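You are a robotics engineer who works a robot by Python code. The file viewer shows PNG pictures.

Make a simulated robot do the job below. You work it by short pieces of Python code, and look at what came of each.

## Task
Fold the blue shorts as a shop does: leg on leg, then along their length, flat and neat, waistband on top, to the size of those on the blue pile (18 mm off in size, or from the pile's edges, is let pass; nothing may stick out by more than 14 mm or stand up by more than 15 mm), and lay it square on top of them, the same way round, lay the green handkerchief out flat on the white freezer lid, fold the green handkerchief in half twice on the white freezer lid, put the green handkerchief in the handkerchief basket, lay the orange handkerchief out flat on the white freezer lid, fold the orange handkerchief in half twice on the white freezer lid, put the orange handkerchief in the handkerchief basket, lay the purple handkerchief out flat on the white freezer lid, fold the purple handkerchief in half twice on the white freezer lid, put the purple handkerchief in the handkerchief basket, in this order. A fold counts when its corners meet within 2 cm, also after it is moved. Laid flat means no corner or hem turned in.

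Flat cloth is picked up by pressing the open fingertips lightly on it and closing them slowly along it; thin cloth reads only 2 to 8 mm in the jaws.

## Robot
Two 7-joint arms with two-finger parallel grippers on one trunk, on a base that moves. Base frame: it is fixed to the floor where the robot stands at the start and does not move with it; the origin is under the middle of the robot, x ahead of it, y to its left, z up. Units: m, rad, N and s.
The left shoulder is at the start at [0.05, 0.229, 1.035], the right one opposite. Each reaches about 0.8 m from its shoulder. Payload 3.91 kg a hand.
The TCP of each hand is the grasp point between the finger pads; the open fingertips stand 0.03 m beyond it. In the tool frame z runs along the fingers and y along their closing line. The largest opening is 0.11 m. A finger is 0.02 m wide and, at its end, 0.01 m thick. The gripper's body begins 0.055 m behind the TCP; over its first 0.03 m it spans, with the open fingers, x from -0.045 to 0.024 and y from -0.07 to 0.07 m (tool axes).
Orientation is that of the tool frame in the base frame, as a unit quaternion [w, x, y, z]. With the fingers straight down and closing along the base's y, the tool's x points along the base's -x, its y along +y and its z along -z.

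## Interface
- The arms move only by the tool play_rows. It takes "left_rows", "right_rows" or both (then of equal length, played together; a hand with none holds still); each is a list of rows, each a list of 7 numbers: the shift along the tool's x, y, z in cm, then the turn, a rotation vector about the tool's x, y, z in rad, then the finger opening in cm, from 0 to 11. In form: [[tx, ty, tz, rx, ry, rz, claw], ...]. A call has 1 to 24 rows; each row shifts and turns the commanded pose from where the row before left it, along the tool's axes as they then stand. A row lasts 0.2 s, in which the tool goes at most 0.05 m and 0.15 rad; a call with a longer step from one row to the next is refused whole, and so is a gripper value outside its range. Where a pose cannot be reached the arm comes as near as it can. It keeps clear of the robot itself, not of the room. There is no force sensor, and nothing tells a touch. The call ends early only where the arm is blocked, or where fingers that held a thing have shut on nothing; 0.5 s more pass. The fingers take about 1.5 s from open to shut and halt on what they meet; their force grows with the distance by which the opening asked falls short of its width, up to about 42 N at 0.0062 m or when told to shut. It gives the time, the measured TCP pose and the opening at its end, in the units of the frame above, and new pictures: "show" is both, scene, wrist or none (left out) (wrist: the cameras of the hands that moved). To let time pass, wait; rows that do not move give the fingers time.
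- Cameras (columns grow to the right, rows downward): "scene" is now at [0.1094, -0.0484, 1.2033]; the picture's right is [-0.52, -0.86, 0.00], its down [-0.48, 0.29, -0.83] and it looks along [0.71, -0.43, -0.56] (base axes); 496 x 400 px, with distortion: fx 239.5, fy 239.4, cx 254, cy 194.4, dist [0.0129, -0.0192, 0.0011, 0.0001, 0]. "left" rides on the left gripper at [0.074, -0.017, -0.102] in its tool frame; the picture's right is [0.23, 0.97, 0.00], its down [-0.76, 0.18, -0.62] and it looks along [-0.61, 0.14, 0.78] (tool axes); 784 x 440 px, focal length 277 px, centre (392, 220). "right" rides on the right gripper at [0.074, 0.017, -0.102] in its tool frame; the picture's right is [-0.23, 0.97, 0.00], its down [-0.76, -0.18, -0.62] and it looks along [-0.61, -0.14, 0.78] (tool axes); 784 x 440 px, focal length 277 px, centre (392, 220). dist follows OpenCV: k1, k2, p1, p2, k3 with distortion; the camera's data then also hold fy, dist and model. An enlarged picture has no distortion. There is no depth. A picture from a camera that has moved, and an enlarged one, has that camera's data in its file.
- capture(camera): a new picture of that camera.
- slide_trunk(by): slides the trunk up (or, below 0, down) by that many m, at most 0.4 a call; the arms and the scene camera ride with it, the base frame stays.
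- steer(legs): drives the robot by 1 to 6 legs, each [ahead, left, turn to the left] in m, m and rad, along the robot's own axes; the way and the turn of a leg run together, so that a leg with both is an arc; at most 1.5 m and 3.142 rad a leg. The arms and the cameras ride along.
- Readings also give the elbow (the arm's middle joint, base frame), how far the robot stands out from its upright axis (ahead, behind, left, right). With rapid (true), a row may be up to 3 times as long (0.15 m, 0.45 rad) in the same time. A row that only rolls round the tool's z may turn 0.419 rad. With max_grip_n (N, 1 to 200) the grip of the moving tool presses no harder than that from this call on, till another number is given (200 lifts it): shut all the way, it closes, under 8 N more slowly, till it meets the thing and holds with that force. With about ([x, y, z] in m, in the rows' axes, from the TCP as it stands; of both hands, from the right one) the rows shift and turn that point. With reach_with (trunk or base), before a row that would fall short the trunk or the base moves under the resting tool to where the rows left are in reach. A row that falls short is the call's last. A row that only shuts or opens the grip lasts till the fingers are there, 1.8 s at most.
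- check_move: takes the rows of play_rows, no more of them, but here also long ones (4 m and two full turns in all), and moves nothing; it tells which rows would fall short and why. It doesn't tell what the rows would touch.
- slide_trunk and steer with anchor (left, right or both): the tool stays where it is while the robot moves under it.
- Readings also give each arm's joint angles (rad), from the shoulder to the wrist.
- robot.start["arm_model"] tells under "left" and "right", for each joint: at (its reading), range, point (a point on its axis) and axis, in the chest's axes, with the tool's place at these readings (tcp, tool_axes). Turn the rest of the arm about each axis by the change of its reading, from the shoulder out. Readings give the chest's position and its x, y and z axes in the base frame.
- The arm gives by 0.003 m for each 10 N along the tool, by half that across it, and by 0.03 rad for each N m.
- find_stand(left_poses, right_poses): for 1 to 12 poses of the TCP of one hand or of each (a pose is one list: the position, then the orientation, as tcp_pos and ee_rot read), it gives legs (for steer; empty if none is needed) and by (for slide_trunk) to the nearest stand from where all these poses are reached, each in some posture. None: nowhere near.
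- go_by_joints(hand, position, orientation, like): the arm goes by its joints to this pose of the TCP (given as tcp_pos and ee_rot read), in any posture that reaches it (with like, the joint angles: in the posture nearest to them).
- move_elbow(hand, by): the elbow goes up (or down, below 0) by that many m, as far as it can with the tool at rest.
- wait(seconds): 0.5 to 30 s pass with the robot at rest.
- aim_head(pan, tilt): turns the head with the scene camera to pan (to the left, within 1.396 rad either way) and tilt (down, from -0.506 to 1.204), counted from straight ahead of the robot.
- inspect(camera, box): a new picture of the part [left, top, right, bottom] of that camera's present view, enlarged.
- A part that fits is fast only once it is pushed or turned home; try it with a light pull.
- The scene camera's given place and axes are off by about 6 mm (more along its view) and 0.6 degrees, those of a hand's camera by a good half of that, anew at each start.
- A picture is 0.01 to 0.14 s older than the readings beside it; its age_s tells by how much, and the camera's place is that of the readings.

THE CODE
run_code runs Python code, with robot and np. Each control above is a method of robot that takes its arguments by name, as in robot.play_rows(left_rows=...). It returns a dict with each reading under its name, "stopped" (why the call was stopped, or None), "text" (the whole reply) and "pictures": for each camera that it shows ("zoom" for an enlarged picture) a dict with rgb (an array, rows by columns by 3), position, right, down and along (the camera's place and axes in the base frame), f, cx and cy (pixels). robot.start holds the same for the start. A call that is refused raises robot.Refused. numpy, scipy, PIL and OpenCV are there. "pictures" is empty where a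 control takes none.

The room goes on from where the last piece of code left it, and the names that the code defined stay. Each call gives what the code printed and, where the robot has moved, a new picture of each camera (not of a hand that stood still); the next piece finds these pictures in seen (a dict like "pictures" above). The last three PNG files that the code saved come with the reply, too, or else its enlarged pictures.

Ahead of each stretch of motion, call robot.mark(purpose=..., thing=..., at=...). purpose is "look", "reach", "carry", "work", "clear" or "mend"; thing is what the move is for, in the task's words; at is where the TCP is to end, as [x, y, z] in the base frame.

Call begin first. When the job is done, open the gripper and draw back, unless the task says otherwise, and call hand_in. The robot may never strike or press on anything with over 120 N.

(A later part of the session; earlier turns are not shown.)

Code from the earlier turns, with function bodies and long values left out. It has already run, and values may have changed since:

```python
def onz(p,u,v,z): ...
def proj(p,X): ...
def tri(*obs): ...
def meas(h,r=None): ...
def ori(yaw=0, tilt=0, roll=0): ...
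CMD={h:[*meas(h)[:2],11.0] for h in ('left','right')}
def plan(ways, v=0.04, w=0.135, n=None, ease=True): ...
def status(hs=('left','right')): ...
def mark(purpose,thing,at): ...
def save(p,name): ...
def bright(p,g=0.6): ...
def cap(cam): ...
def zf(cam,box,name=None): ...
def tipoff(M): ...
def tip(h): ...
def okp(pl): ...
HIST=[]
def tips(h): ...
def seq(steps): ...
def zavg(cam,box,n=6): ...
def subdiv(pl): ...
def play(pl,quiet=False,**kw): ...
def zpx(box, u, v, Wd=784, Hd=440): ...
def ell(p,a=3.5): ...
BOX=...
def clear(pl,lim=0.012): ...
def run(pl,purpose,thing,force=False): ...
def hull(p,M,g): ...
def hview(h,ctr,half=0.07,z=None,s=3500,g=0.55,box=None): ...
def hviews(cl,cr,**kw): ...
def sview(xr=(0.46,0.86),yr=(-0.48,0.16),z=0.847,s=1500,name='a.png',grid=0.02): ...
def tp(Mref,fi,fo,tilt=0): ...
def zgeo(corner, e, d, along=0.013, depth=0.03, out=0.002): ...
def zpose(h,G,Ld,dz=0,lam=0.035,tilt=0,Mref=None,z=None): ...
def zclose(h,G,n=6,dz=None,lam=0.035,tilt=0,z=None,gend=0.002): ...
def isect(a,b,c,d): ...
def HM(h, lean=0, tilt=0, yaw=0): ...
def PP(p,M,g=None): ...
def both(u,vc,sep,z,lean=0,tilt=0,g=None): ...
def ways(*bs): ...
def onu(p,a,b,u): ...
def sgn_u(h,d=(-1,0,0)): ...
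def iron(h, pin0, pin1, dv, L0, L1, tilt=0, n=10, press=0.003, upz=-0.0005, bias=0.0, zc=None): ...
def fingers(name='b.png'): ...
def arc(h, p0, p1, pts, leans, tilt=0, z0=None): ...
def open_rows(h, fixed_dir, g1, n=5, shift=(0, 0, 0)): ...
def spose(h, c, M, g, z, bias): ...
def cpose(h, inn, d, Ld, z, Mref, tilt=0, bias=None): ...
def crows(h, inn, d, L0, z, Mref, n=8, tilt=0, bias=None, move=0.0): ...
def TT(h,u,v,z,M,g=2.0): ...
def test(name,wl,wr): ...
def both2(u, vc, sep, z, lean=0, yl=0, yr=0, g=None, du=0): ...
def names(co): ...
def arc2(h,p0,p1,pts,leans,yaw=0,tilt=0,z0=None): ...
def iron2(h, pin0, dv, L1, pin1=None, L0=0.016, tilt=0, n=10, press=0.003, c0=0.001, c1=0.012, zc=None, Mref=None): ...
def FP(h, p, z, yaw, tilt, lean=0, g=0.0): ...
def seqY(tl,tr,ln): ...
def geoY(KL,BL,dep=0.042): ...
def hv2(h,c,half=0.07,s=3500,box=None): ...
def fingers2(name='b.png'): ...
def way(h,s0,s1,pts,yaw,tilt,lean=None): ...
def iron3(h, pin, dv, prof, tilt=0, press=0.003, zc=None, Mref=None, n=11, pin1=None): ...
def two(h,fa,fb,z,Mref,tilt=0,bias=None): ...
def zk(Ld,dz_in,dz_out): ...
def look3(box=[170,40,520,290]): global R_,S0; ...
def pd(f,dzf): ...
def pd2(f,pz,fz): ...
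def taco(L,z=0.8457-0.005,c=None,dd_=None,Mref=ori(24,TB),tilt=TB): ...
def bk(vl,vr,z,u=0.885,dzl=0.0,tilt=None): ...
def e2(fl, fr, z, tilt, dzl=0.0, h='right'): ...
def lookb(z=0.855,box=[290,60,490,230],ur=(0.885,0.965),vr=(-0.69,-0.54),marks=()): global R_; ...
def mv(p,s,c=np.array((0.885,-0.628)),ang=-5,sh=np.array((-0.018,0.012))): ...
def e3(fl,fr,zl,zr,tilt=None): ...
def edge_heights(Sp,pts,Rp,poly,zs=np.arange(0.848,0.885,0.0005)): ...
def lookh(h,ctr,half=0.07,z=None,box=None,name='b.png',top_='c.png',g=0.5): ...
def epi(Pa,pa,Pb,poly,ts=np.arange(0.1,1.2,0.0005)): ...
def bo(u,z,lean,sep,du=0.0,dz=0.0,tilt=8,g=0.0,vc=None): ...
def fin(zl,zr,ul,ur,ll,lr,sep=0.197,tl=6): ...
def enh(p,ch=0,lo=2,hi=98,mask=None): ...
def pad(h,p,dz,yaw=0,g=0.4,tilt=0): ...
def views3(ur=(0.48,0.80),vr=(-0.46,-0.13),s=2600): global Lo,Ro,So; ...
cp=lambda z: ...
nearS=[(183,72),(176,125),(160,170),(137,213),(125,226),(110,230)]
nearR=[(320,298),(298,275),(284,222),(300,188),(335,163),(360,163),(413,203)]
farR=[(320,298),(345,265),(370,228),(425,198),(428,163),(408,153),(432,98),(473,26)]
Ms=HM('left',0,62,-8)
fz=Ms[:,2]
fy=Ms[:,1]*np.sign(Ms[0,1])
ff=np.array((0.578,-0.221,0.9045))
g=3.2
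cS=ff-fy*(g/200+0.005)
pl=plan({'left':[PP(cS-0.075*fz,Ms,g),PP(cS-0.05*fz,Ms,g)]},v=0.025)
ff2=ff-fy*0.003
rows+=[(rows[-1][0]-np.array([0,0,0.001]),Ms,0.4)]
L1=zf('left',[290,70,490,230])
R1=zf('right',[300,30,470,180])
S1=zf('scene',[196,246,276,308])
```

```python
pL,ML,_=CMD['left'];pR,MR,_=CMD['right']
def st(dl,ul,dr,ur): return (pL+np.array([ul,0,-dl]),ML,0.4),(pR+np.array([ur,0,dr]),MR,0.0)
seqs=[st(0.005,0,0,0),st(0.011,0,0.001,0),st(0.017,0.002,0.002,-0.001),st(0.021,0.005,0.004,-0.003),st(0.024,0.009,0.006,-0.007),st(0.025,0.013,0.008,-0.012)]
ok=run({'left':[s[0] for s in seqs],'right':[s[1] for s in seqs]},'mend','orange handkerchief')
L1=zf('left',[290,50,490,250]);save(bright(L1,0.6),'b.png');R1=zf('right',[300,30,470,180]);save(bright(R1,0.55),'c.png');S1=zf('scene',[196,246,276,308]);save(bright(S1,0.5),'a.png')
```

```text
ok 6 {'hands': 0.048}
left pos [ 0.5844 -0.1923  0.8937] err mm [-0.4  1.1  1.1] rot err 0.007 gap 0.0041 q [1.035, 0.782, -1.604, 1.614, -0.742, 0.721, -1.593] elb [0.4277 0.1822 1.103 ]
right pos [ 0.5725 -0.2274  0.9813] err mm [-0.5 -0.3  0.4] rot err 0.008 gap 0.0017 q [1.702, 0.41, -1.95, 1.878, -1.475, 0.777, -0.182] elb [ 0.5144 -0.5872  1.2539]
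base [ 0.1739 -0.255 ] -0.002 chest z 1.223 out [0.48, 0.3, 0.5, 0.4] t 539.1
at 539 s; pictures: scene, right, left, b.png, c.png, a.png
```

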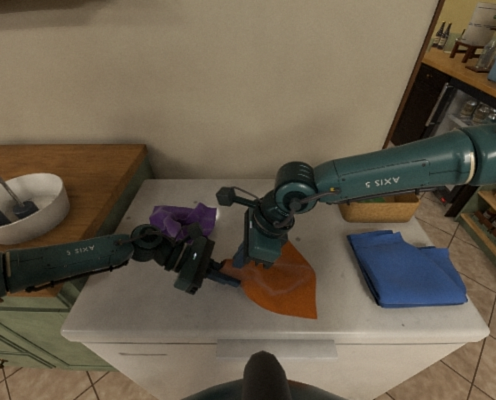

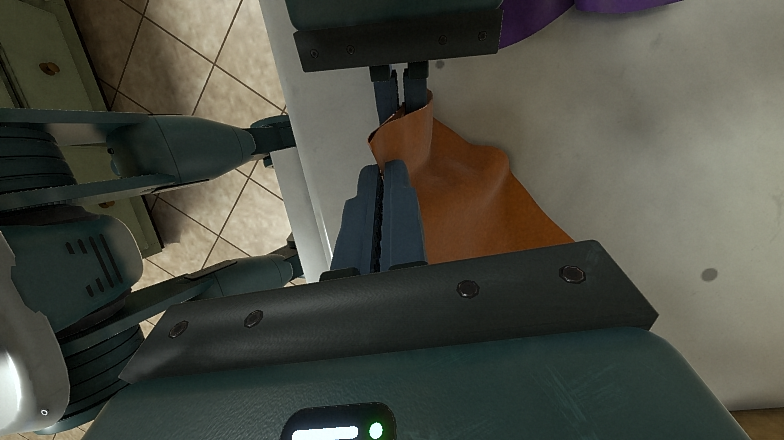

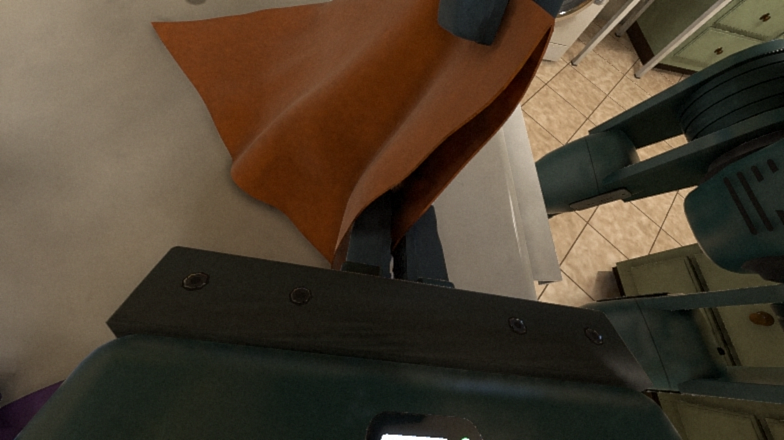

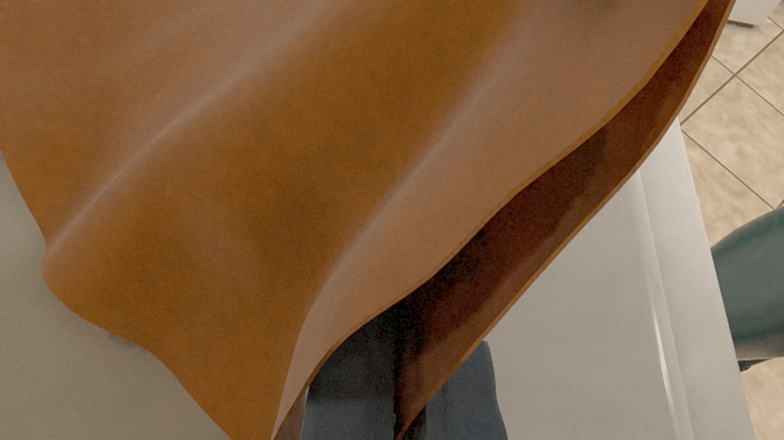

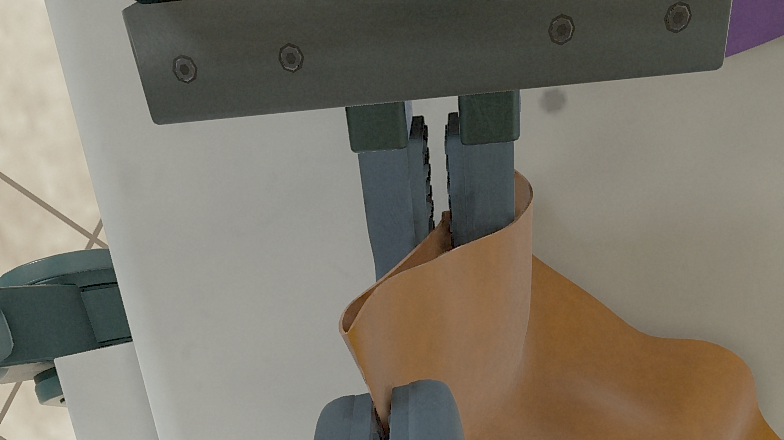

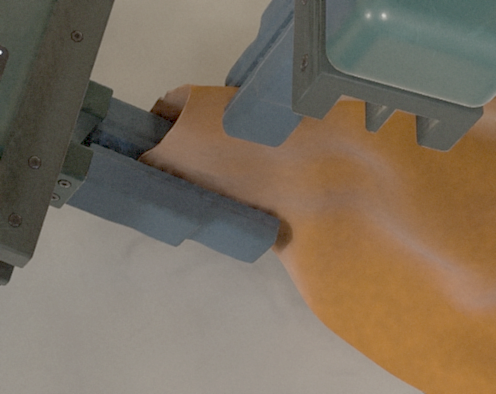

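```python
seqs=[st(0.026,0.014,0.012,-0.015),st(0.027,0.014,0.017,-0.017),st(0.027,0.013,0.021,-0.017)]
l=[s[0] for s in seqs];r=[s[1] for s in seqs];pe=l[-1][0]
l+=[(pe-fz*d+np.array([-e,0,0]),ML,gg) for d,e,gg in ((0.012,0.004,0.9),(0.03,0.01,1.5),(0.055,0.016,2.2),(0.08,0.02,3.0),(0.10,0.022,3.5))];r+=[r[-1]]*5
ok=run({'left':l,'right':r},'mend','orange handkerchief')
L1=zf('left',[230,0,500,230]);save(bright(L1,0.6),'b.png');R1=zf('right',[300,50,500,200]);save(bright(R1,0.55),'c.png');S1=zf('scene',[200,226,335,330]);save(bright(S1,0.5),'a.png')
```

```text
ok 8 {'hands': 0.056}
left pos [ 0.5739 -0.105   0.9392] err mm [-1.1  0.9  1.7] rot err 0.006 gap 0.0348 q [1.059, 1.042, -1.531, 1.728, -0.689, 0.888, -1.635] elb [0.3786 0.2351 1.1389]
right pos [ 0.5676 -0.2274  0.9946] err mm [-0.4 -0.3  0.7] rot err 0.007 gap 0.0017 q [1.728, 0.421, -1.934, 1.906, -1.459, 0.796, -0.164] elb [ 0.5121 -0.5902  1.261 ]
base [ 0.1739 -0.255 ] -0.002 chest z 1.223 out [0.47, 0.3, 0.55, 0.4] t 541.1
at 542 s; pictures: scene, right, left, b.png, c.png, a.png
```

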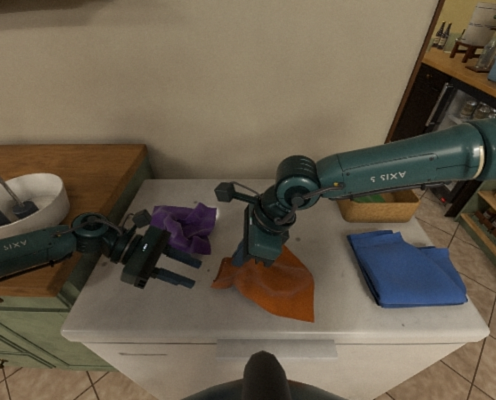

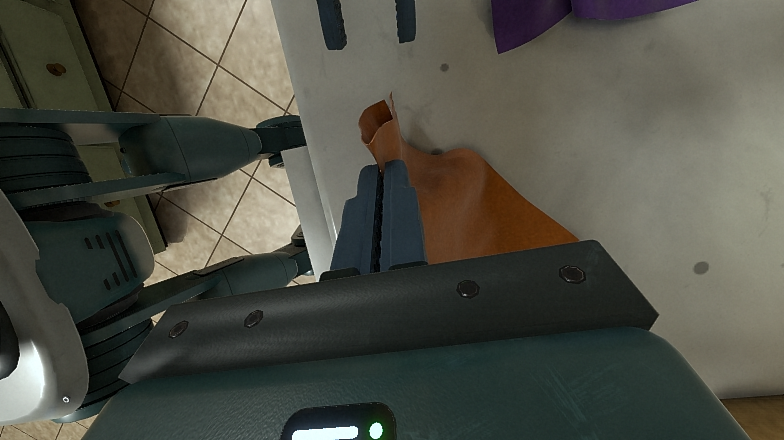

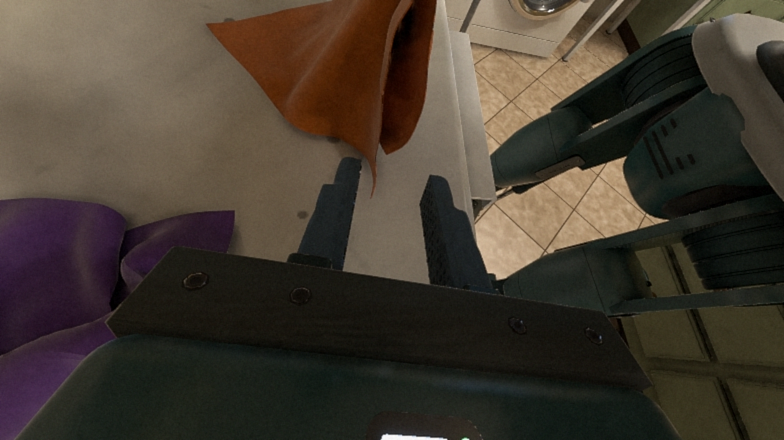

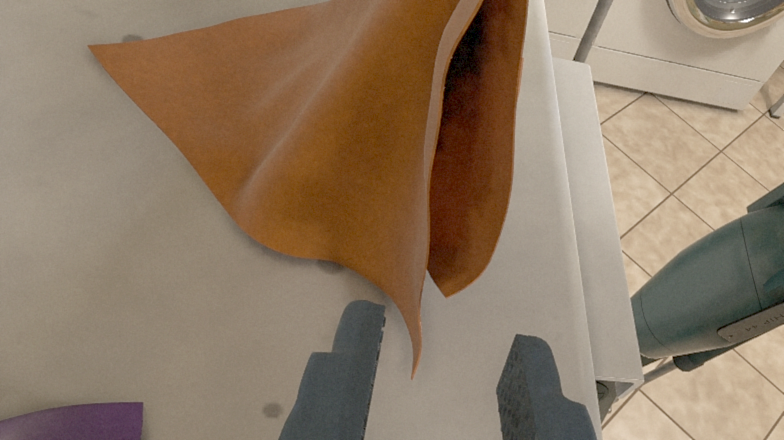

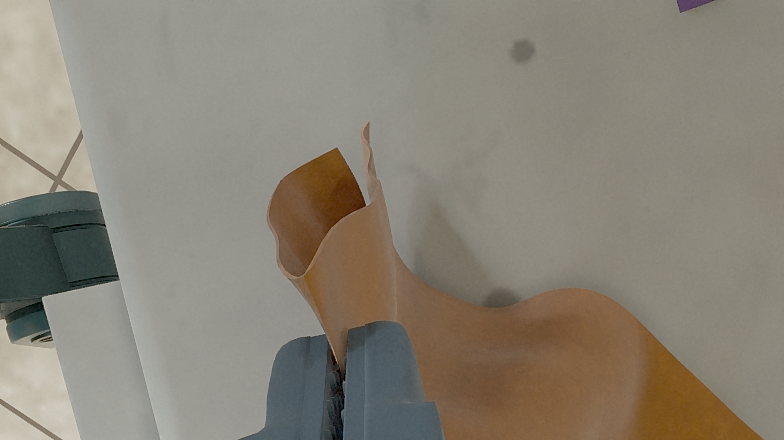

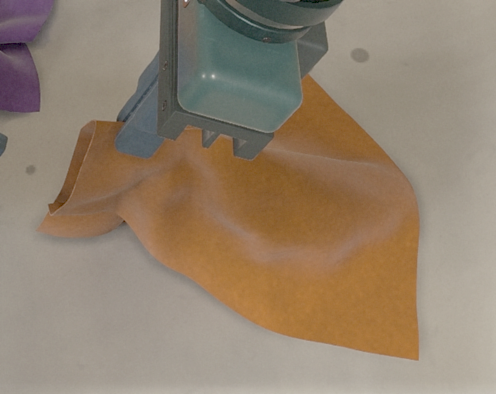

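```python
import inspect as _ins
names=['sync','syncall','meas','tip','tips','status','ori','rv','HM','PP','T','up','both','bo','fin','ways','plan','seq','play','run','okp','clear','mark','touch','cpose','crows','two','open_rows','spread_rows','iron','pad','cap','zf','bright','save','top','onz','tri','epi','proj','sview','views3','lookh','lookb','enh','fingers2']
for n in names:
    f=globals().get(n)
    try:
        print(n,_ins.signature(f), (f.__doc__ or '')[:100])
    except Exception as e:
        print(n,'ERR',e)
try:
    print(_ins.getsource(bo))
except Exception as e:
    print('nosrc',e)
status()
```

```text
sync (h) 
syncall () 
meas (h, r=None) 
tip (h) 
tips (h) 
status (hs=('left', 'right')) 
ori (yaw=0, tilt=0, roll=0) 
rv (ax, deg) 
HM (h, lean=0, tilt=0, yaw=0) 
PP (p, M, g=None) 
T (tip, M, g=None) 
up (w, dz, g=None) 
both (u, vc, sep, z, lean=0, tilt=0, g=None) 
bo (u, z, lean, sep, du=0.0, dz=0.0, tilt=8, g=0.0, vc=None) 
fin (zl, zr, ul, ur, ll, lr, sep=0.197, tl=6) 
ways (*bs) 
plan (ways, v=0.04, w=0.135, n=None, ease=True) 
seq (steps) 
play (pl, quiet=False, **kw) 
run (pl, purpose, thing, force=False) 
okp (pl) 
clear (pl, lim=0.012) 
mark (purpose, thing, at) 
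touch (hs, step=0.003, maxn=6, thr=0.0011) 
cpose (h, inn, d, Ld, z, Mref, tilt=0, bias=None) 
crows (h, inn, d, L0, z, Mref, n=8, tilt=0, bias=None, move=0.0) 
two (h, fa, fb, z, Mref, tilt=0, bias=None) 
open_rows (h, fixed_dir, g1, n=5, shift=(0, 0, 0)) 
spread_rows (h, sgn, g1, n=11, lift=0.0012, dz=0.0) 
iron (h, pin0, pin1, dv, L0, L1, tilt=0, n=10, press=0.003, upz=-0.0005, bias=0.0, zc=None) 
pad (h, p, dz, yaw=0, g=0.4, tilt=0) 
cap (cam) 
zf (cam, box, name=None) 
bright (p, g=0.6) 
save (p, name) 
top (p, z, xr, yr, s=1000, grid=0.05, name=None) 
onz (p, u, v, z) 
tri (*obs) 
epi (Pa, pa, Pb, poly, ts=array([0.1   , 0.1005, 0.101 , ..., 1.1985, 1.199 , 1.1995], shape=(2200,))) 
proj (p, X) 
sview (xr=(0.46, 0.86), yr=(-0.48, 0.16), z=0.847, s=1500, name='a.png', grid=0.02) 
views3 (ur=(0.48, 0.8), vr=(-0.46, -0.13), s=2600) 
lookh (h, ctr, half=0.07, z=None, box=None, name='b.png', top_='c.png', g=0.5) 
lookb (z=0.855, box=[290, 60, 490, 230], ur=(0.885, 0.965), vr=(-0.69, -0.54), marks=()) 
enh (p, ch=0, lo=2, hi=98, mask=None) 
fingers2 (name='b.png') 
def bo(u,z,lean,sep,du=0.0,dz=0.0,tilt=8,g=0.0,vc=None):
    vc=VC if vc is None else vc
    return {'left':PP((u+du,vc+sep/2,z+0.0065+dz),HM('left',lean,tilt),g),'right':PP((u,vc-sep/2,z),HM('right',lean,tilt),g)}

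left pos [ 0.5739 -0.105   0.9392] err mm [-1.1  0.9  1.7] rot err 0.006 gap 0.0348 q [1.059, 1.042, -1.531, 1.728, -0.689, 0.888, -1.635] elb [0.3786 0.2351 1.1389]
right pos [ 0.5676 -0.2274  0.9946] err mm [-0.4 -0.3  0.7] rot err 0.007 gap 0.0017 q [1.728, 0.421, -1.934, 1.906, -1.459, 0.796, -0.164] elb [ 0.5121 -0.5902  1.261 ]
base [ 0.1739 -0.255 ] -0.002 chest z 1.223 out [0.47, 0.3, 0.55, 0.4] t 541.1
at 542 s; pictures: none, as the robot has not moved
```

```python
Ps=cap('scene');Pl=cap('left');Pr=cap('right')
save(Ps,'a.png');save(Pl,'b.png');save(Pr,'c.png')
```

```text
at 542 s; pictures: a.png, b.png, c.png
```

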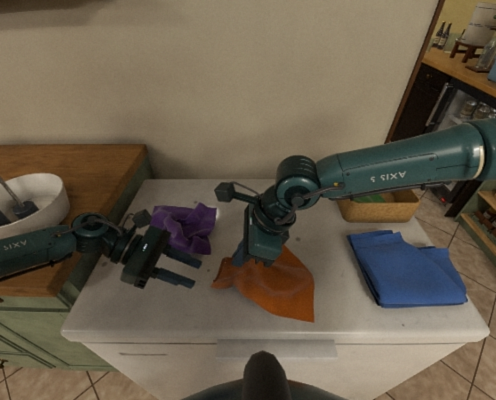

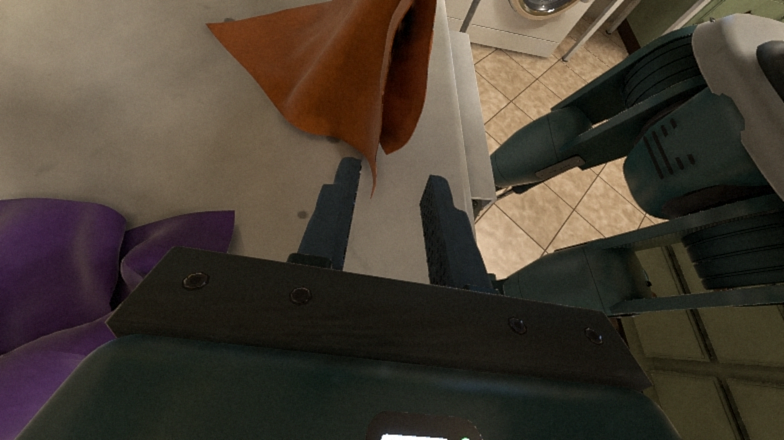

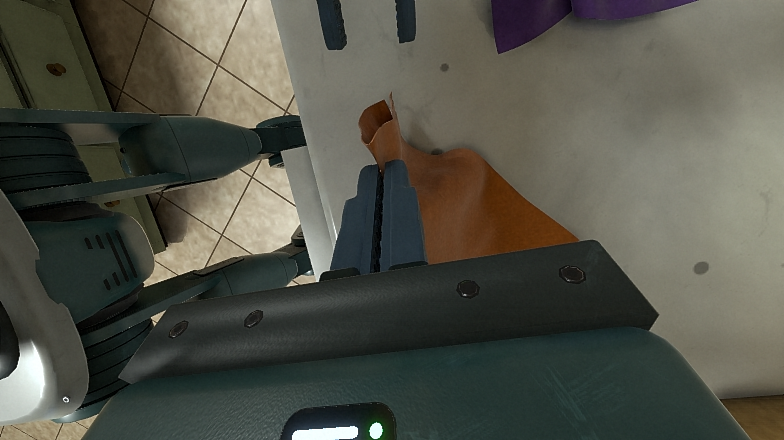

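```python
Zs=zf('scene',[190,220,330,335]);save(bright(Zs,0.6),'a.png')
Zl=zf('left',[190,0,470,220]);save(bright(Zl,0.55),'b.png')
Zr=zf('right',[320,60,520,220]);save(bright(Zr,0.6),'c.png')
```

```text
at 542 s; pictures: a.png, b.png, c.png
```

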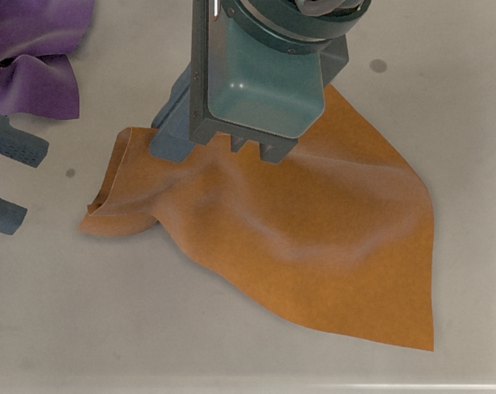

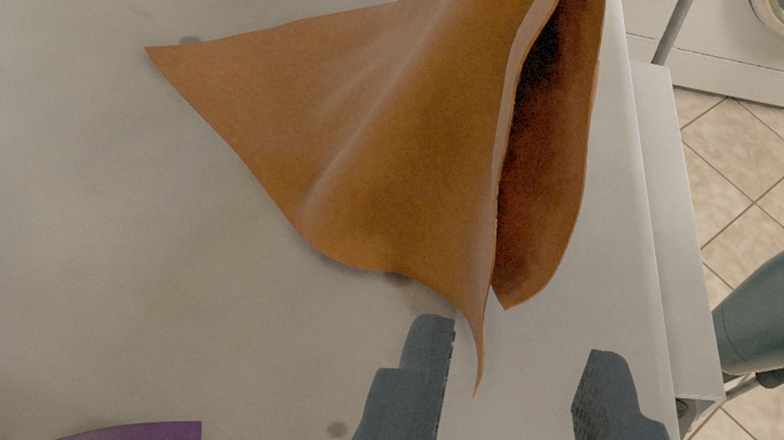

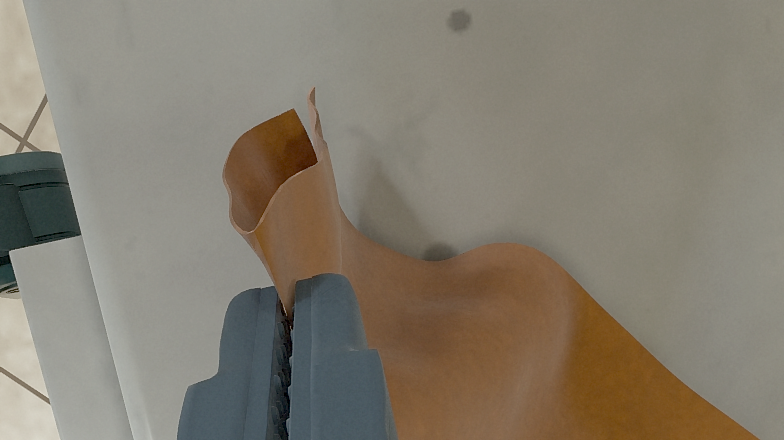

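```python
print('FL',tri((Zl,473,397),(Zr,314,88)),tri((Zl,473,397),(Zr,314,88),(Zs,87,207)))
print('NL',tri((Zl,505,308),(Zr,294,108)))
print('FR',onz(Zl,145,47,0.855),'NR',onz(Zs,434,351,0.85))
print(tips('right'))
print(proj(Zs,[tri((Zl,473,397),(Zr,314,88))[0],tri((Zl,505,308),(Zr,294,108))[0]]))
print(BOX)
```

```text
FL (array([ 0.5743, -0.15  ,  0.8678]), [0.0008, 0.0008]) (array([ 0.5755, -0.1531,  0.8681]), [0.0037, 0.0029, 0.0062])
NL (array([ 0.5698, -0.1623,  0.9079]), [0.0013, 0.0013])
FR [ 0.7242 -0.3256  0.855 ] NR [ 0.4934 -0.3774  0.85  ]
(array([ 0.5618, -0.2143,  0.9676]), array([ 0.5735, -0.2142,  0.9676]))
[[ 73.3609 213.1072]
 [ 84.1492 186.9378]]
{'pile': ((0.512, -0.73, 0.8), (0.72, -0.498, 0.903)), 'counter': ((0.535, 0.175, 0.8), (1.1, 0.9, 0.915)), 'lid': ((0.47, -0.735, 0.7), (0.99, 0.15, 0.848)), 'bk_near': ((0.765, -0.72, 0.8), (0.787, -0.512, 0.928)), 'bk_far': ((0.965, -0.72, 0.8), (0.99, -0.512, 0.928)), 'bk_left': ((0.765, -0.531, 0.8), (0.99, -0.512, 0.927)), 'bk_right': ((0.765, -0.722, 0.8), (0.99, -0.709, 0.927)), 'wall': ((1.05, -1.0, 0.8), (1.2, 0.9, 2)), 'bowl': ((0.66, 0.26, 0.8), (0.9, 0.5, 1.02))}
at 542 s; pictures: none, as the robot has not moved
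```

```python
polyR=[(314,88),(320,120),(330,160),(340,205),(352,225),(370,240),(400,255),(430,262),(470,250),(500,243),(540,255)]
for q in [(477,370),(476,345),(468,315),(440,290),(400,272),(350,265)]:
    print(q,epi(Zl,q,Zr,polyR))
polyR2=[(314,88),(309,98),(313,130),(317,165),(290,177),(270,205),(255,230),(245,233)]
for q in [(485,350),(490,290),(495,230),(493,170),(505,90)]:
    print('edge',q,epi(Zl,q,Zr,polyR2))
print(Zl['position'],Zr['position'])
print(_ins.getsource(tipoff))
print(type(HIST),len(HIST))
```

```text
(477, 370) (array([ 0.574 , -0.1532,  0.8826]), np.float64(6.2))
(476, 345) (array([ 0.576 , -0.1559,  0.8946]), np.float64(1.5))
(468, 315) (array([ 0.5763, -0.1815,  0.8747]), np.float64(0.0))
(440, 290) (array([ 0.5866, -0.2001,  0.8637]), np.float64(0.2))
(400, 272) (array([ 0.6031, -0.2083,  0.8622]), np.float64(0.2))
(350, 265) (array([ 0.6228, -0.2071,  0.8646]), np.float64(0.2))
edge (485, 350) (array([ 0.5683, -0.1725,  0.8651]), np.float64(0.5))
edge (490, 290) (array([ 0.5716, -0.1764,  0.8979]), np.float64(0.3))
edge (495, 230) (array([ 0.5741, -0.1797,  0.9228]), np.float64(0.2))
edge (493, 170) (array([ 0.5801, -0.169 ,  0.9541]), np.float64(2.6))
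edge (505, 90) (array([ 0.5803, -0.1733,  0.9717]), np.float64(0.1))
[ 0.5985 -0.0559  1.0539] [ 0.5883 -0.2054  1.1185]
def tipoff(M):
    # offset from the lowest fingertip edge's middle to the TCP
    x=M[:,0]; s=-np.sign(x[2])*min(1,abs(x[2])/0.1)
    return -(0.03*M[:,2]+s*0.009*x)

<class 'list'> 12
at 542 s; pictures: none, as the robot has not moved
```

```python
M=HM('left',0,67,0)
pl=plan({'left':[PP((0.5745,-0.146,0.887),M,3.2),PP((0.575,-0.165,0.8725),M,2.8)]},v=0.02,n=5)
run(pl,'reach','orange handkerchief')
Zl=zf('left',[270,80,490,240]);save(bright(Zl,0.55),'b.png')
Zs=zf('scene',[170,240,270,320]);save(bright(Zs,0.6),'a.png')
Zr=zf('right',[330,50,470,170]);save(bright(Zr,0.6),'c.png')
```

```text
ok 5 {'hands': 0.112}
left pos [ 0.5743 -0.1363  0.886 ] err mm [-0.7  1.1  1.8] rot err 0.002 gap 0.0273 q [0.888, 0.956, -1.522, 1.667, -0.56, 0.686, -1.81] elb [0.3789 0.2193 1.0999]
base [ 0.1739 -0.255 ] -0.002 chest z 1.2228 out [0.45, 0.3, 0.54, 0.4] t 543.6
at 544 s; pictures: scene, left, b.png, a.png, c.png
```

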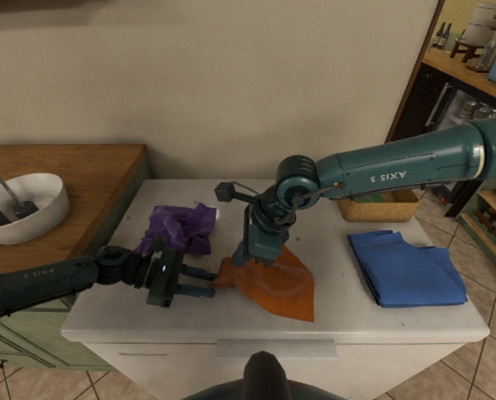

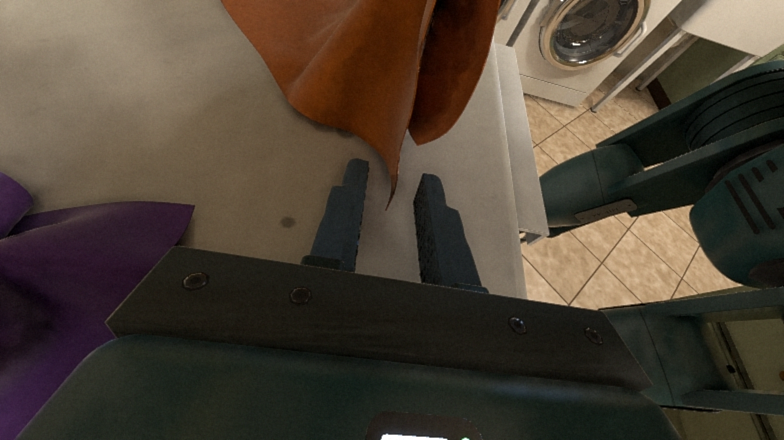

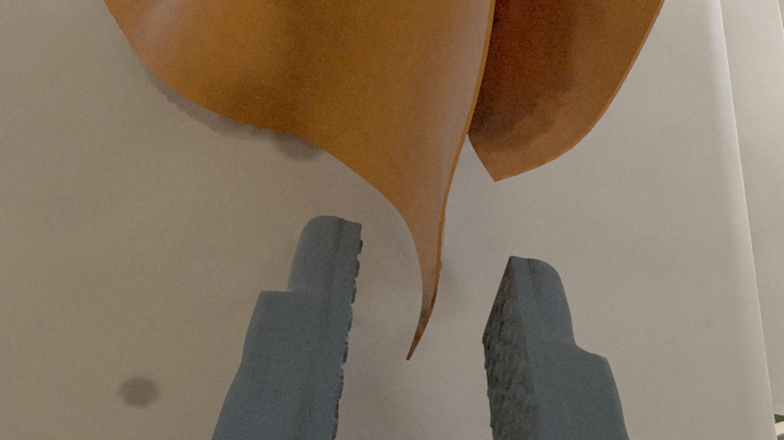

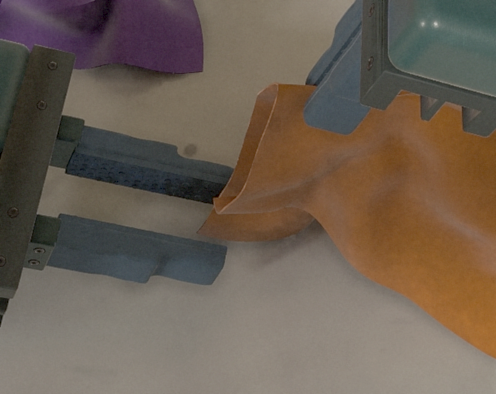

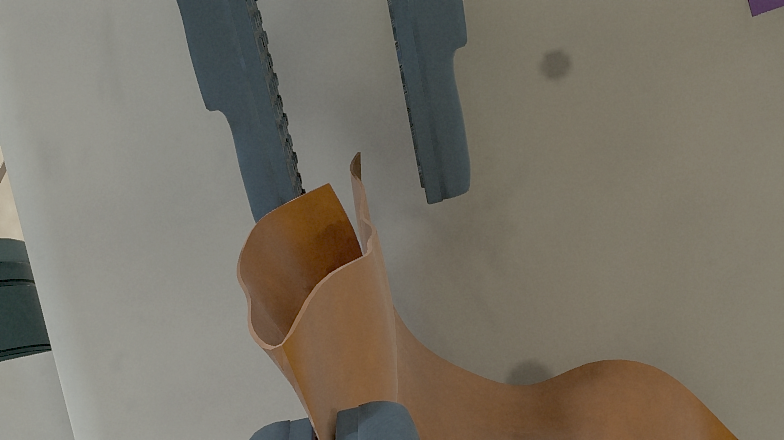

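```python
X,e=tri((Zl,408,359),(Zr,359,152));p,M,g=meas('left');print(X,e,'tool',M.T@(X-p))
X2,e=tri((Zl,408,359),(Zs,197,234));print(X2,e,'tool',M.T@(X2-p))
# far fingertip top inner corner
Xf,e=tri((Zl,362,224),(Zr,427,203));print(Xf,e,'tool',M.T@(Xf-p))
```

```text
[ 0.5744 -0.1495  0.8684] [0.0002, 0.0002] tool [-0.011   0.      0.0191]
[ 0.57   -0.153   0.8576] [0.0038, 0.0038] tool [-0.0196  0.0044  0.0265]
[ 0.5877 -0.1664  0.8848] [0.0, 0.0] tool [ 0.0107 -0.0134  0.0283]
at 544 s; pictures: none, as the robot has not moved
```

```python
M=CMD['left'][1]
mark('reach','orange handkerchief',CMD['left'][0])
pq=CMD['left'][0]+0.003*M[:,2]-0.002*M[:,0]
play({'left':[(pq,M,2.0),(pq,M,0.0)]})
Zl=zf('left',[270,80,490,240]);save(bright(Zl,0.55),'b.png')
Zr=zf('right',[330,50,470,170]);save(bright(Zr,0.6),'c.png')
```

```text
left pos [ 0.5743 -0.1381  0.8829] err mm [-0.7  1.3  1.7] rot err 0.002 gap 0.0017 q [0.883, 0.948, -1.522, 1.658, -0.56, 0.684, -1.815] elb [0.3794 0.2172 1.0981]
base [ 0.1739 -0.255 ] -0.002 chest z 1.2228 out [0.45, 0.3, 0.53, 0.4] t 544.3
at 544 s; pictures: scene, left, b.png, c.png
```

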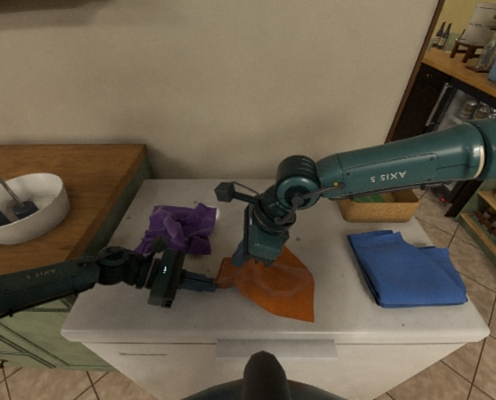

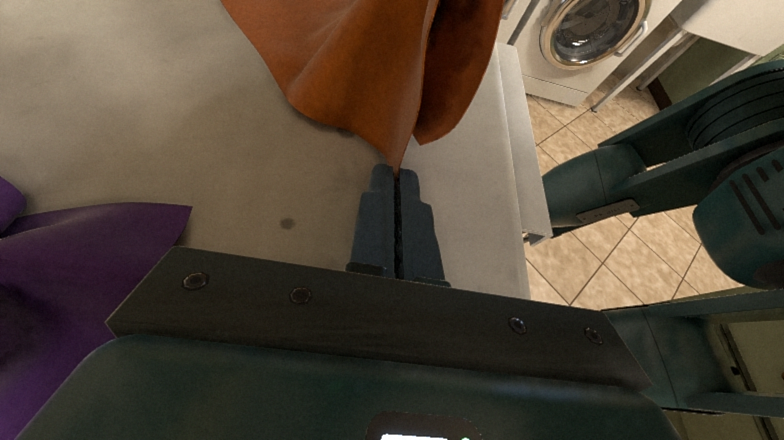

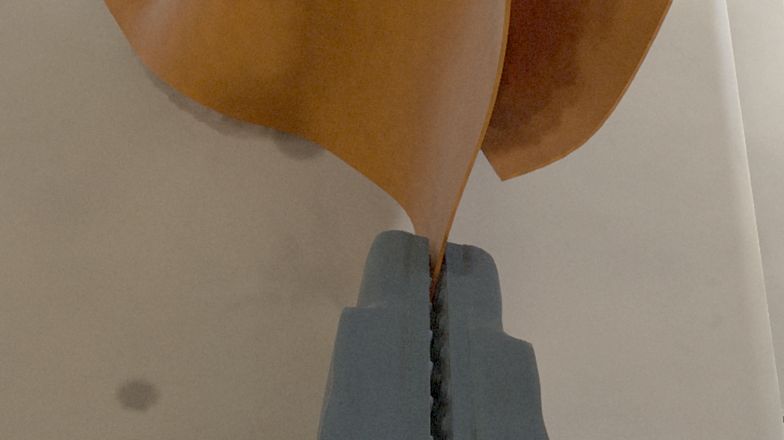

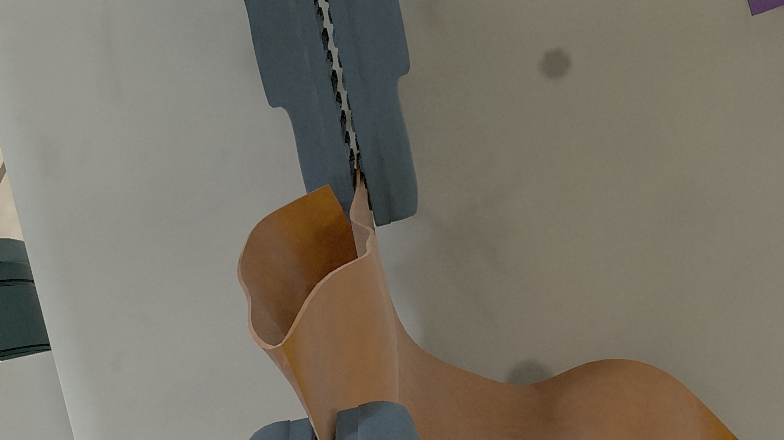

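```python
R0=tuple(CMD['right'])
s1={'left':[PP((0.582,-0.150,0.93),HM('left',0,60),0.0),PP((0.59,-0.145,0.975),HM('left',3,52),0.0)],
    'right':[(R0[0]+np.array([0,-0.004,0.002]),R0[1],0.0),(R0[0]+np.array([0,-0.02,0.008]),R0[1],2.5)]}
s2={'left':[PP((0.62,-0.17,1.09),HM('left',12,32),0.0),PP((0.66,-0.22,1.215),HM('left',25,12),0.0)],
    'right':[PP((0.565,-0.31,1.0),ori(68,52),3.0),PP((0.575,-0.335,0.99),ori(40,86),3.0)]}
pl=seq([({h:s1[h]+s2[h] for h in s1},dict(v=0.04,w=0.135))])
print(okp(pl),clear(pl),len(pl['left']))
for i in range(len(pl['left'])): print(np.round(pl['left'][i][0],3),np.round(pl['right'][i][0],3),round(pl['right'][i][2],1))
```

```text
ok {'hands': 0.093} 14
[ 0.578 -0.131  0.909] [ 0.568 -0.228  0.994] 0.0
[ 0.581 -0.124  0.94 ] [ 0.568 -0.231  0.996] 0.0
[ 0.586 -0.122  0.977] [ 0.568 -0.24   0.999] 1.6
[ 0.592 -0.122  1.01 ] [ 0.568 -0.256  1.004] 2.6
[ 0.598 -0.127  1.04 ] [ 0.565 -0.278  1.009] 2.7
[ 0.604 -0.136  1.068] [ 0.561 -0.302  1.014] 2.8
[ 0.61  -0.147  1.095] [ 0.558 -0.323  1.018] 2.9
[ 0.616 -0.156  1.121] [ 0.556 -0.334  1.018] 3.0
[ 0.622 -0.166  1.146] [ 0.555 -0.34   1.017] 3.0
[ 0.628 -0.176  1.17 ] [ 0.554 -0.345  1.014] 3.0
[ 0.634 -0.186  1.191] [ 0.553 -0.349  1.01 ] 3.0
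[ 0.639 -0.196  1.211] [ 0.552 -0.352  1.004] 3.0
[ 0.643 -0.205  1.227] [ 0.552 -0.354  0.998] 3.0
[ 0.648 -0.214  1.242] [ 0.552 -0.354  0.992] 3.0
at 544 s; pictures: scene
```

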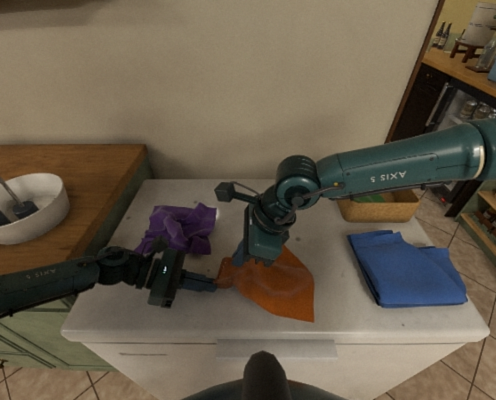

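```python
pl['right']=[(p,M,(g if i>2 else [0.0,1.2,2.2][i])) for i,(p,M,g) in enumerate(pl['right'])]
run(pl,'work','orange handkerchief')
Ps=cap('scene');Pr=cap('right');save(bright(Pr,0.6),'c.png')
Zs=zf('scene',[190,110,350,300]);save(bright(Zs,0.6),'a.png')
```

```text
ok 14 {'hands': 0.093}
right pos [ 0.5523 -0.3554  0.9929] err mm [ 0.2 -1.1  0.8] rot err 0.008 gap 0.0296 q [-0.255, 0.705, -0.438, 2.307, -2.88, 0.206, 0.215] elb [ 0.1804 -0.6741  0.985 ]
left pos [ 0.6467 -0.214   1.2434] err mm [-0.9 -0.3  1.8] rot err 0.005 gap 0.0017 q [2.176, 0.485, -1.698, 1.761, -1.37, 1.302, -0.323] elb [0.4612 0.1052 1.3829]
base [ 0.1738 -0.2551] -0.002 chest z 1.2236 out [0.5, 0.3, 0.42, 0.49] t 548.0
at 549 s; pictures: scene, right, left, c.png, a.png
```

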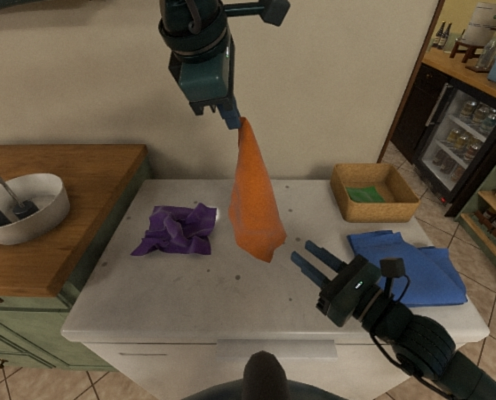

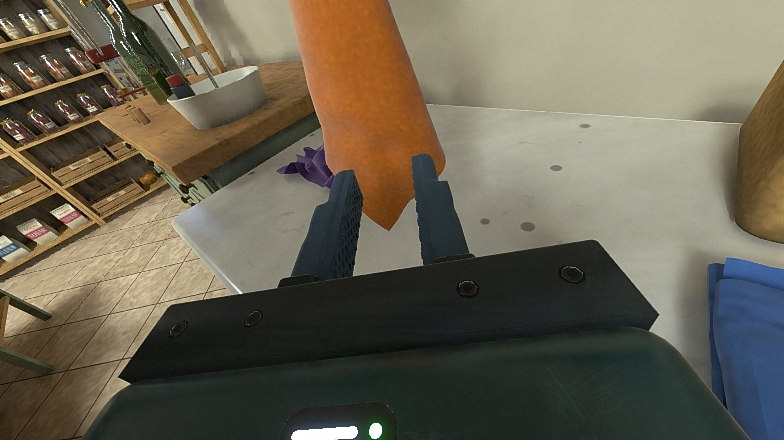

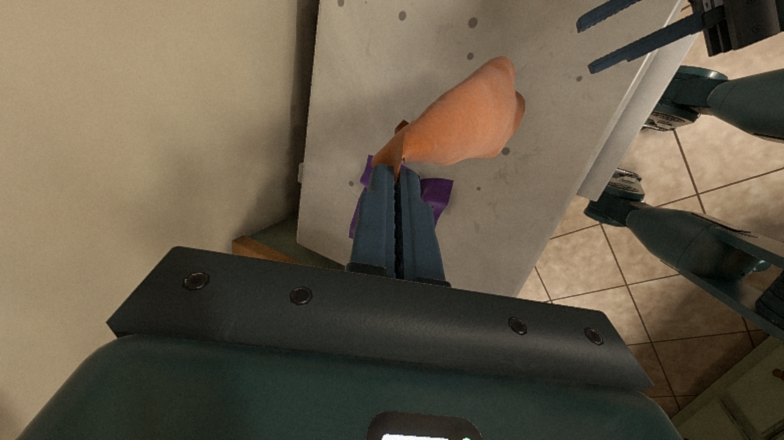

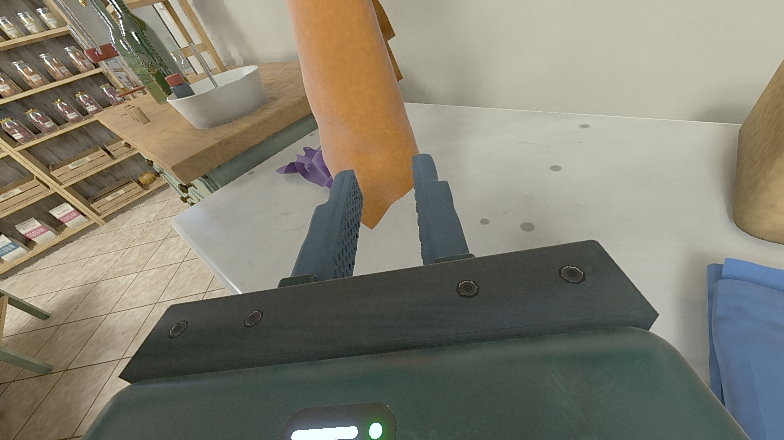

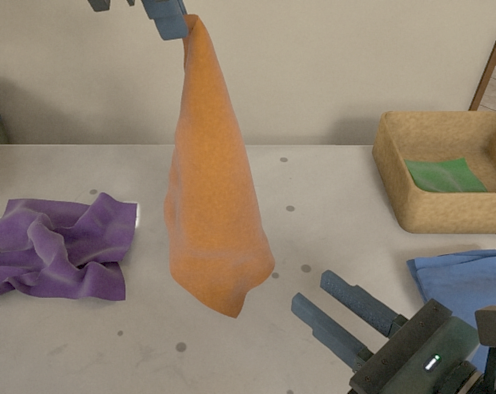

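```python
import time;time.sleep(2)
Zr=zf('right',[270,0,500,250]);save(bright(Zr,0.6),'c.png')
Zs=zf('scene',[190,100,330,280]);save(bright(Zs,0.6),'a.png')
Zl=zf('left',[340,30,560,220]);save(bright(Zl,0.6),'b.png')
print(meas('left')[0],tips('left'))
```

```text
[ 0.6467 -0.214   1.2434] (array([ 0.6644, -0.2202,  1.2193]), array([ 0.6539, -0.2202,  1.2143]))
at 552 s; pictures: c.png, a.png, b.png
```

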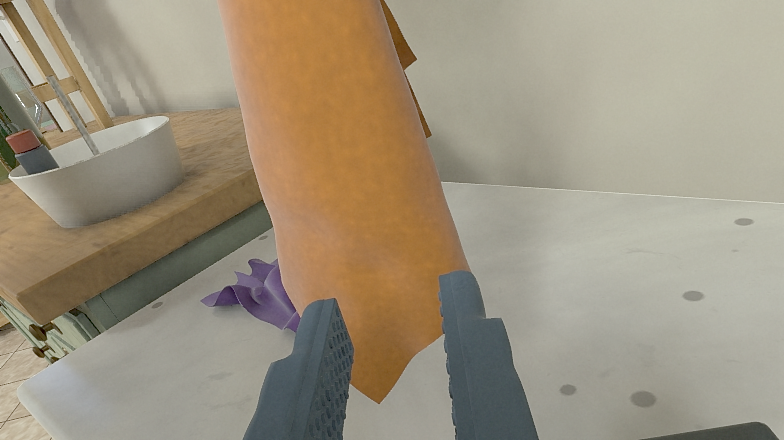

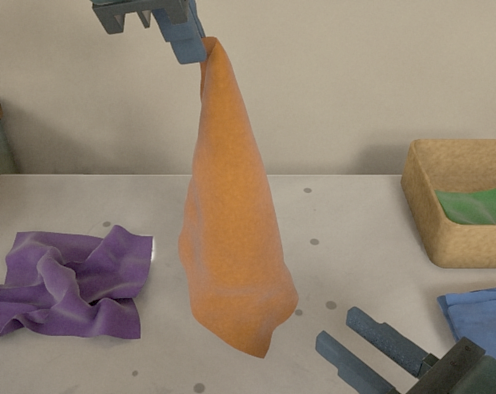

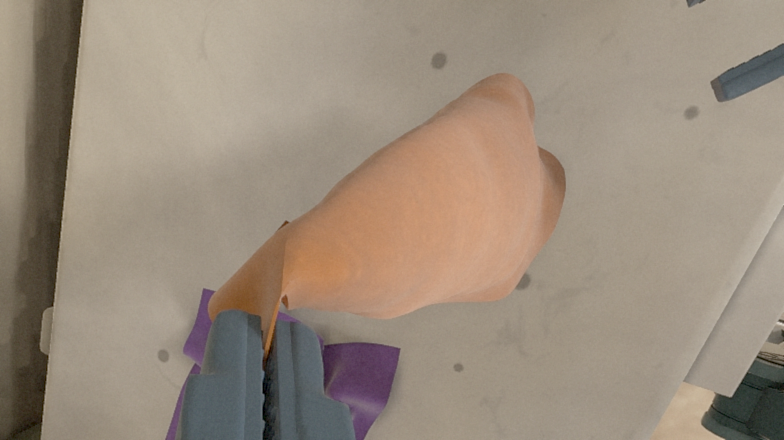

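```python
print('A',tri((Zr,417,60),(Zl,287,222)));print('B',tri((Zr,431,137),(Zl,287,222)))
print('bottom',tri((Zr,379,404),(Zs,264,358)))
Zr2=zf('right',[350,0,440,110]);save(bright(Zr2,0.55),'c.png')
Zl2=zf('left',[380,100,460,190]);save(bright(Zl2,0.6),'b.png')
Zs2=zf('scene',[215,95,275,160]);save(bright(Zs2,0.6),'a.png')
print(Zr['position'],Zl['position'],Zs['position'])
```

```text
A (array([ 0.7258, -0.2303,  1.0249]), [0.006, 0.006])
B (array([ 0.7381, -0.2231,  0.9824]), [0.0036, 0.0036])
bottom (array([ 0.5964, -0.2824,  0.9083]), [0.0003, 0.0003])
[ 0.4928 -0.4331  1.0729] [ 0.6145 -0.2677  1.3526] [ 0.2934 -0.251   1.3805]
at 553 s; pictures: c.png, b.png, a.png
```

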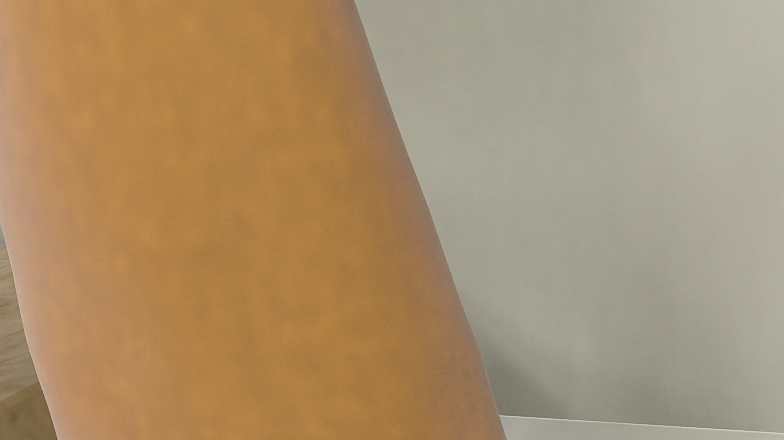

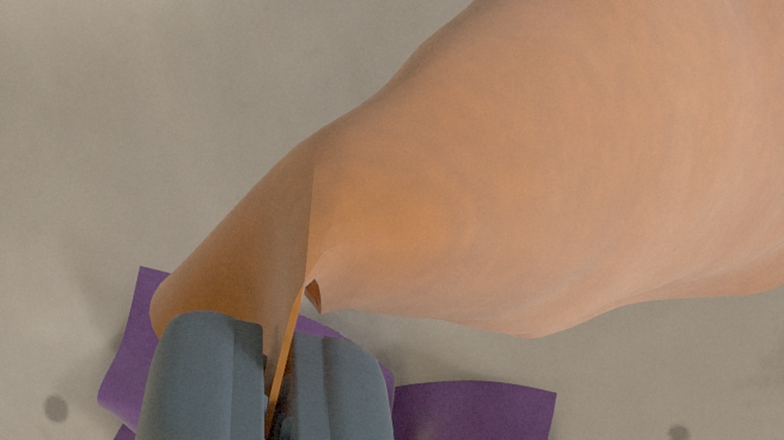

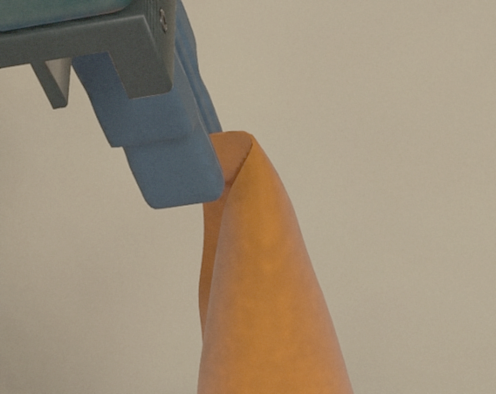

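```python
for tl,ln in [(-35,0),(-40,0),(-30,5)]:
    pl=plan({'left':[PP((0.66,-0.20,1.215),HM('left',ln,tl),0.0)]},v=0.03,w=0.11);print(tl,ln,okp(pl),clear(pl),len(pl['left']))
```

```text
-35 0 ok {'hands': 0.222} 9
-40 0 ok {'hands': 0.211} 10
-30 5 ok {'hands': 0.228} 8
at 553 s; pictures: scene
```

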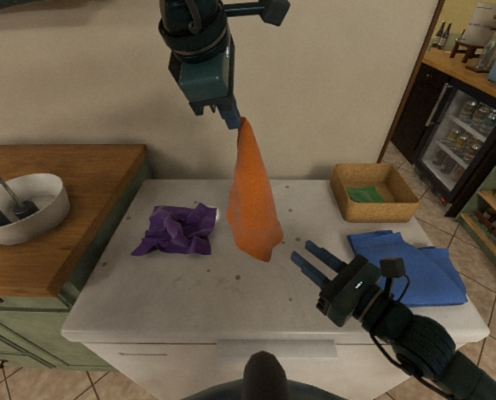

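```python
pl=plan({'left':[PP((0.66,-0.205,1.215),HM('left',0,-38),0.0)]},v=0.03,w=0.11)
run(pl,'work','orange handkerchief')
time.sleep(2)
Zr=zf('right',[230,0,500,250]);save(bright(Zr,0.6),'c.png')
Zs=zf('scene',[180,90,330,280]);save(bright(Zs,0.6),'a.png')
Zl=zf('left',[300,60,560,260]);save(bright(Zl,0.6),'b.png')
```

```text
ok 9 {'hands': 0.213}
left pos [ 0.6593 -0.2243  1.2398] err mm [-0.7 -0.8  1.2] rot err 0.009 gap 0.0017 q [2.227, -0.232, -2.145, 0.927, -1.063, 2.016, -0.735] elb [ 0.4689 -0.1106  1.397 ]
base [ 0.1738 -0.2551] -0.002 chest z 1.2241 out [0.54, 0.3, 0.3, 0.49] t 554.8
at 558 s; pictures: scene, left, c.png, a.png, b.png
```

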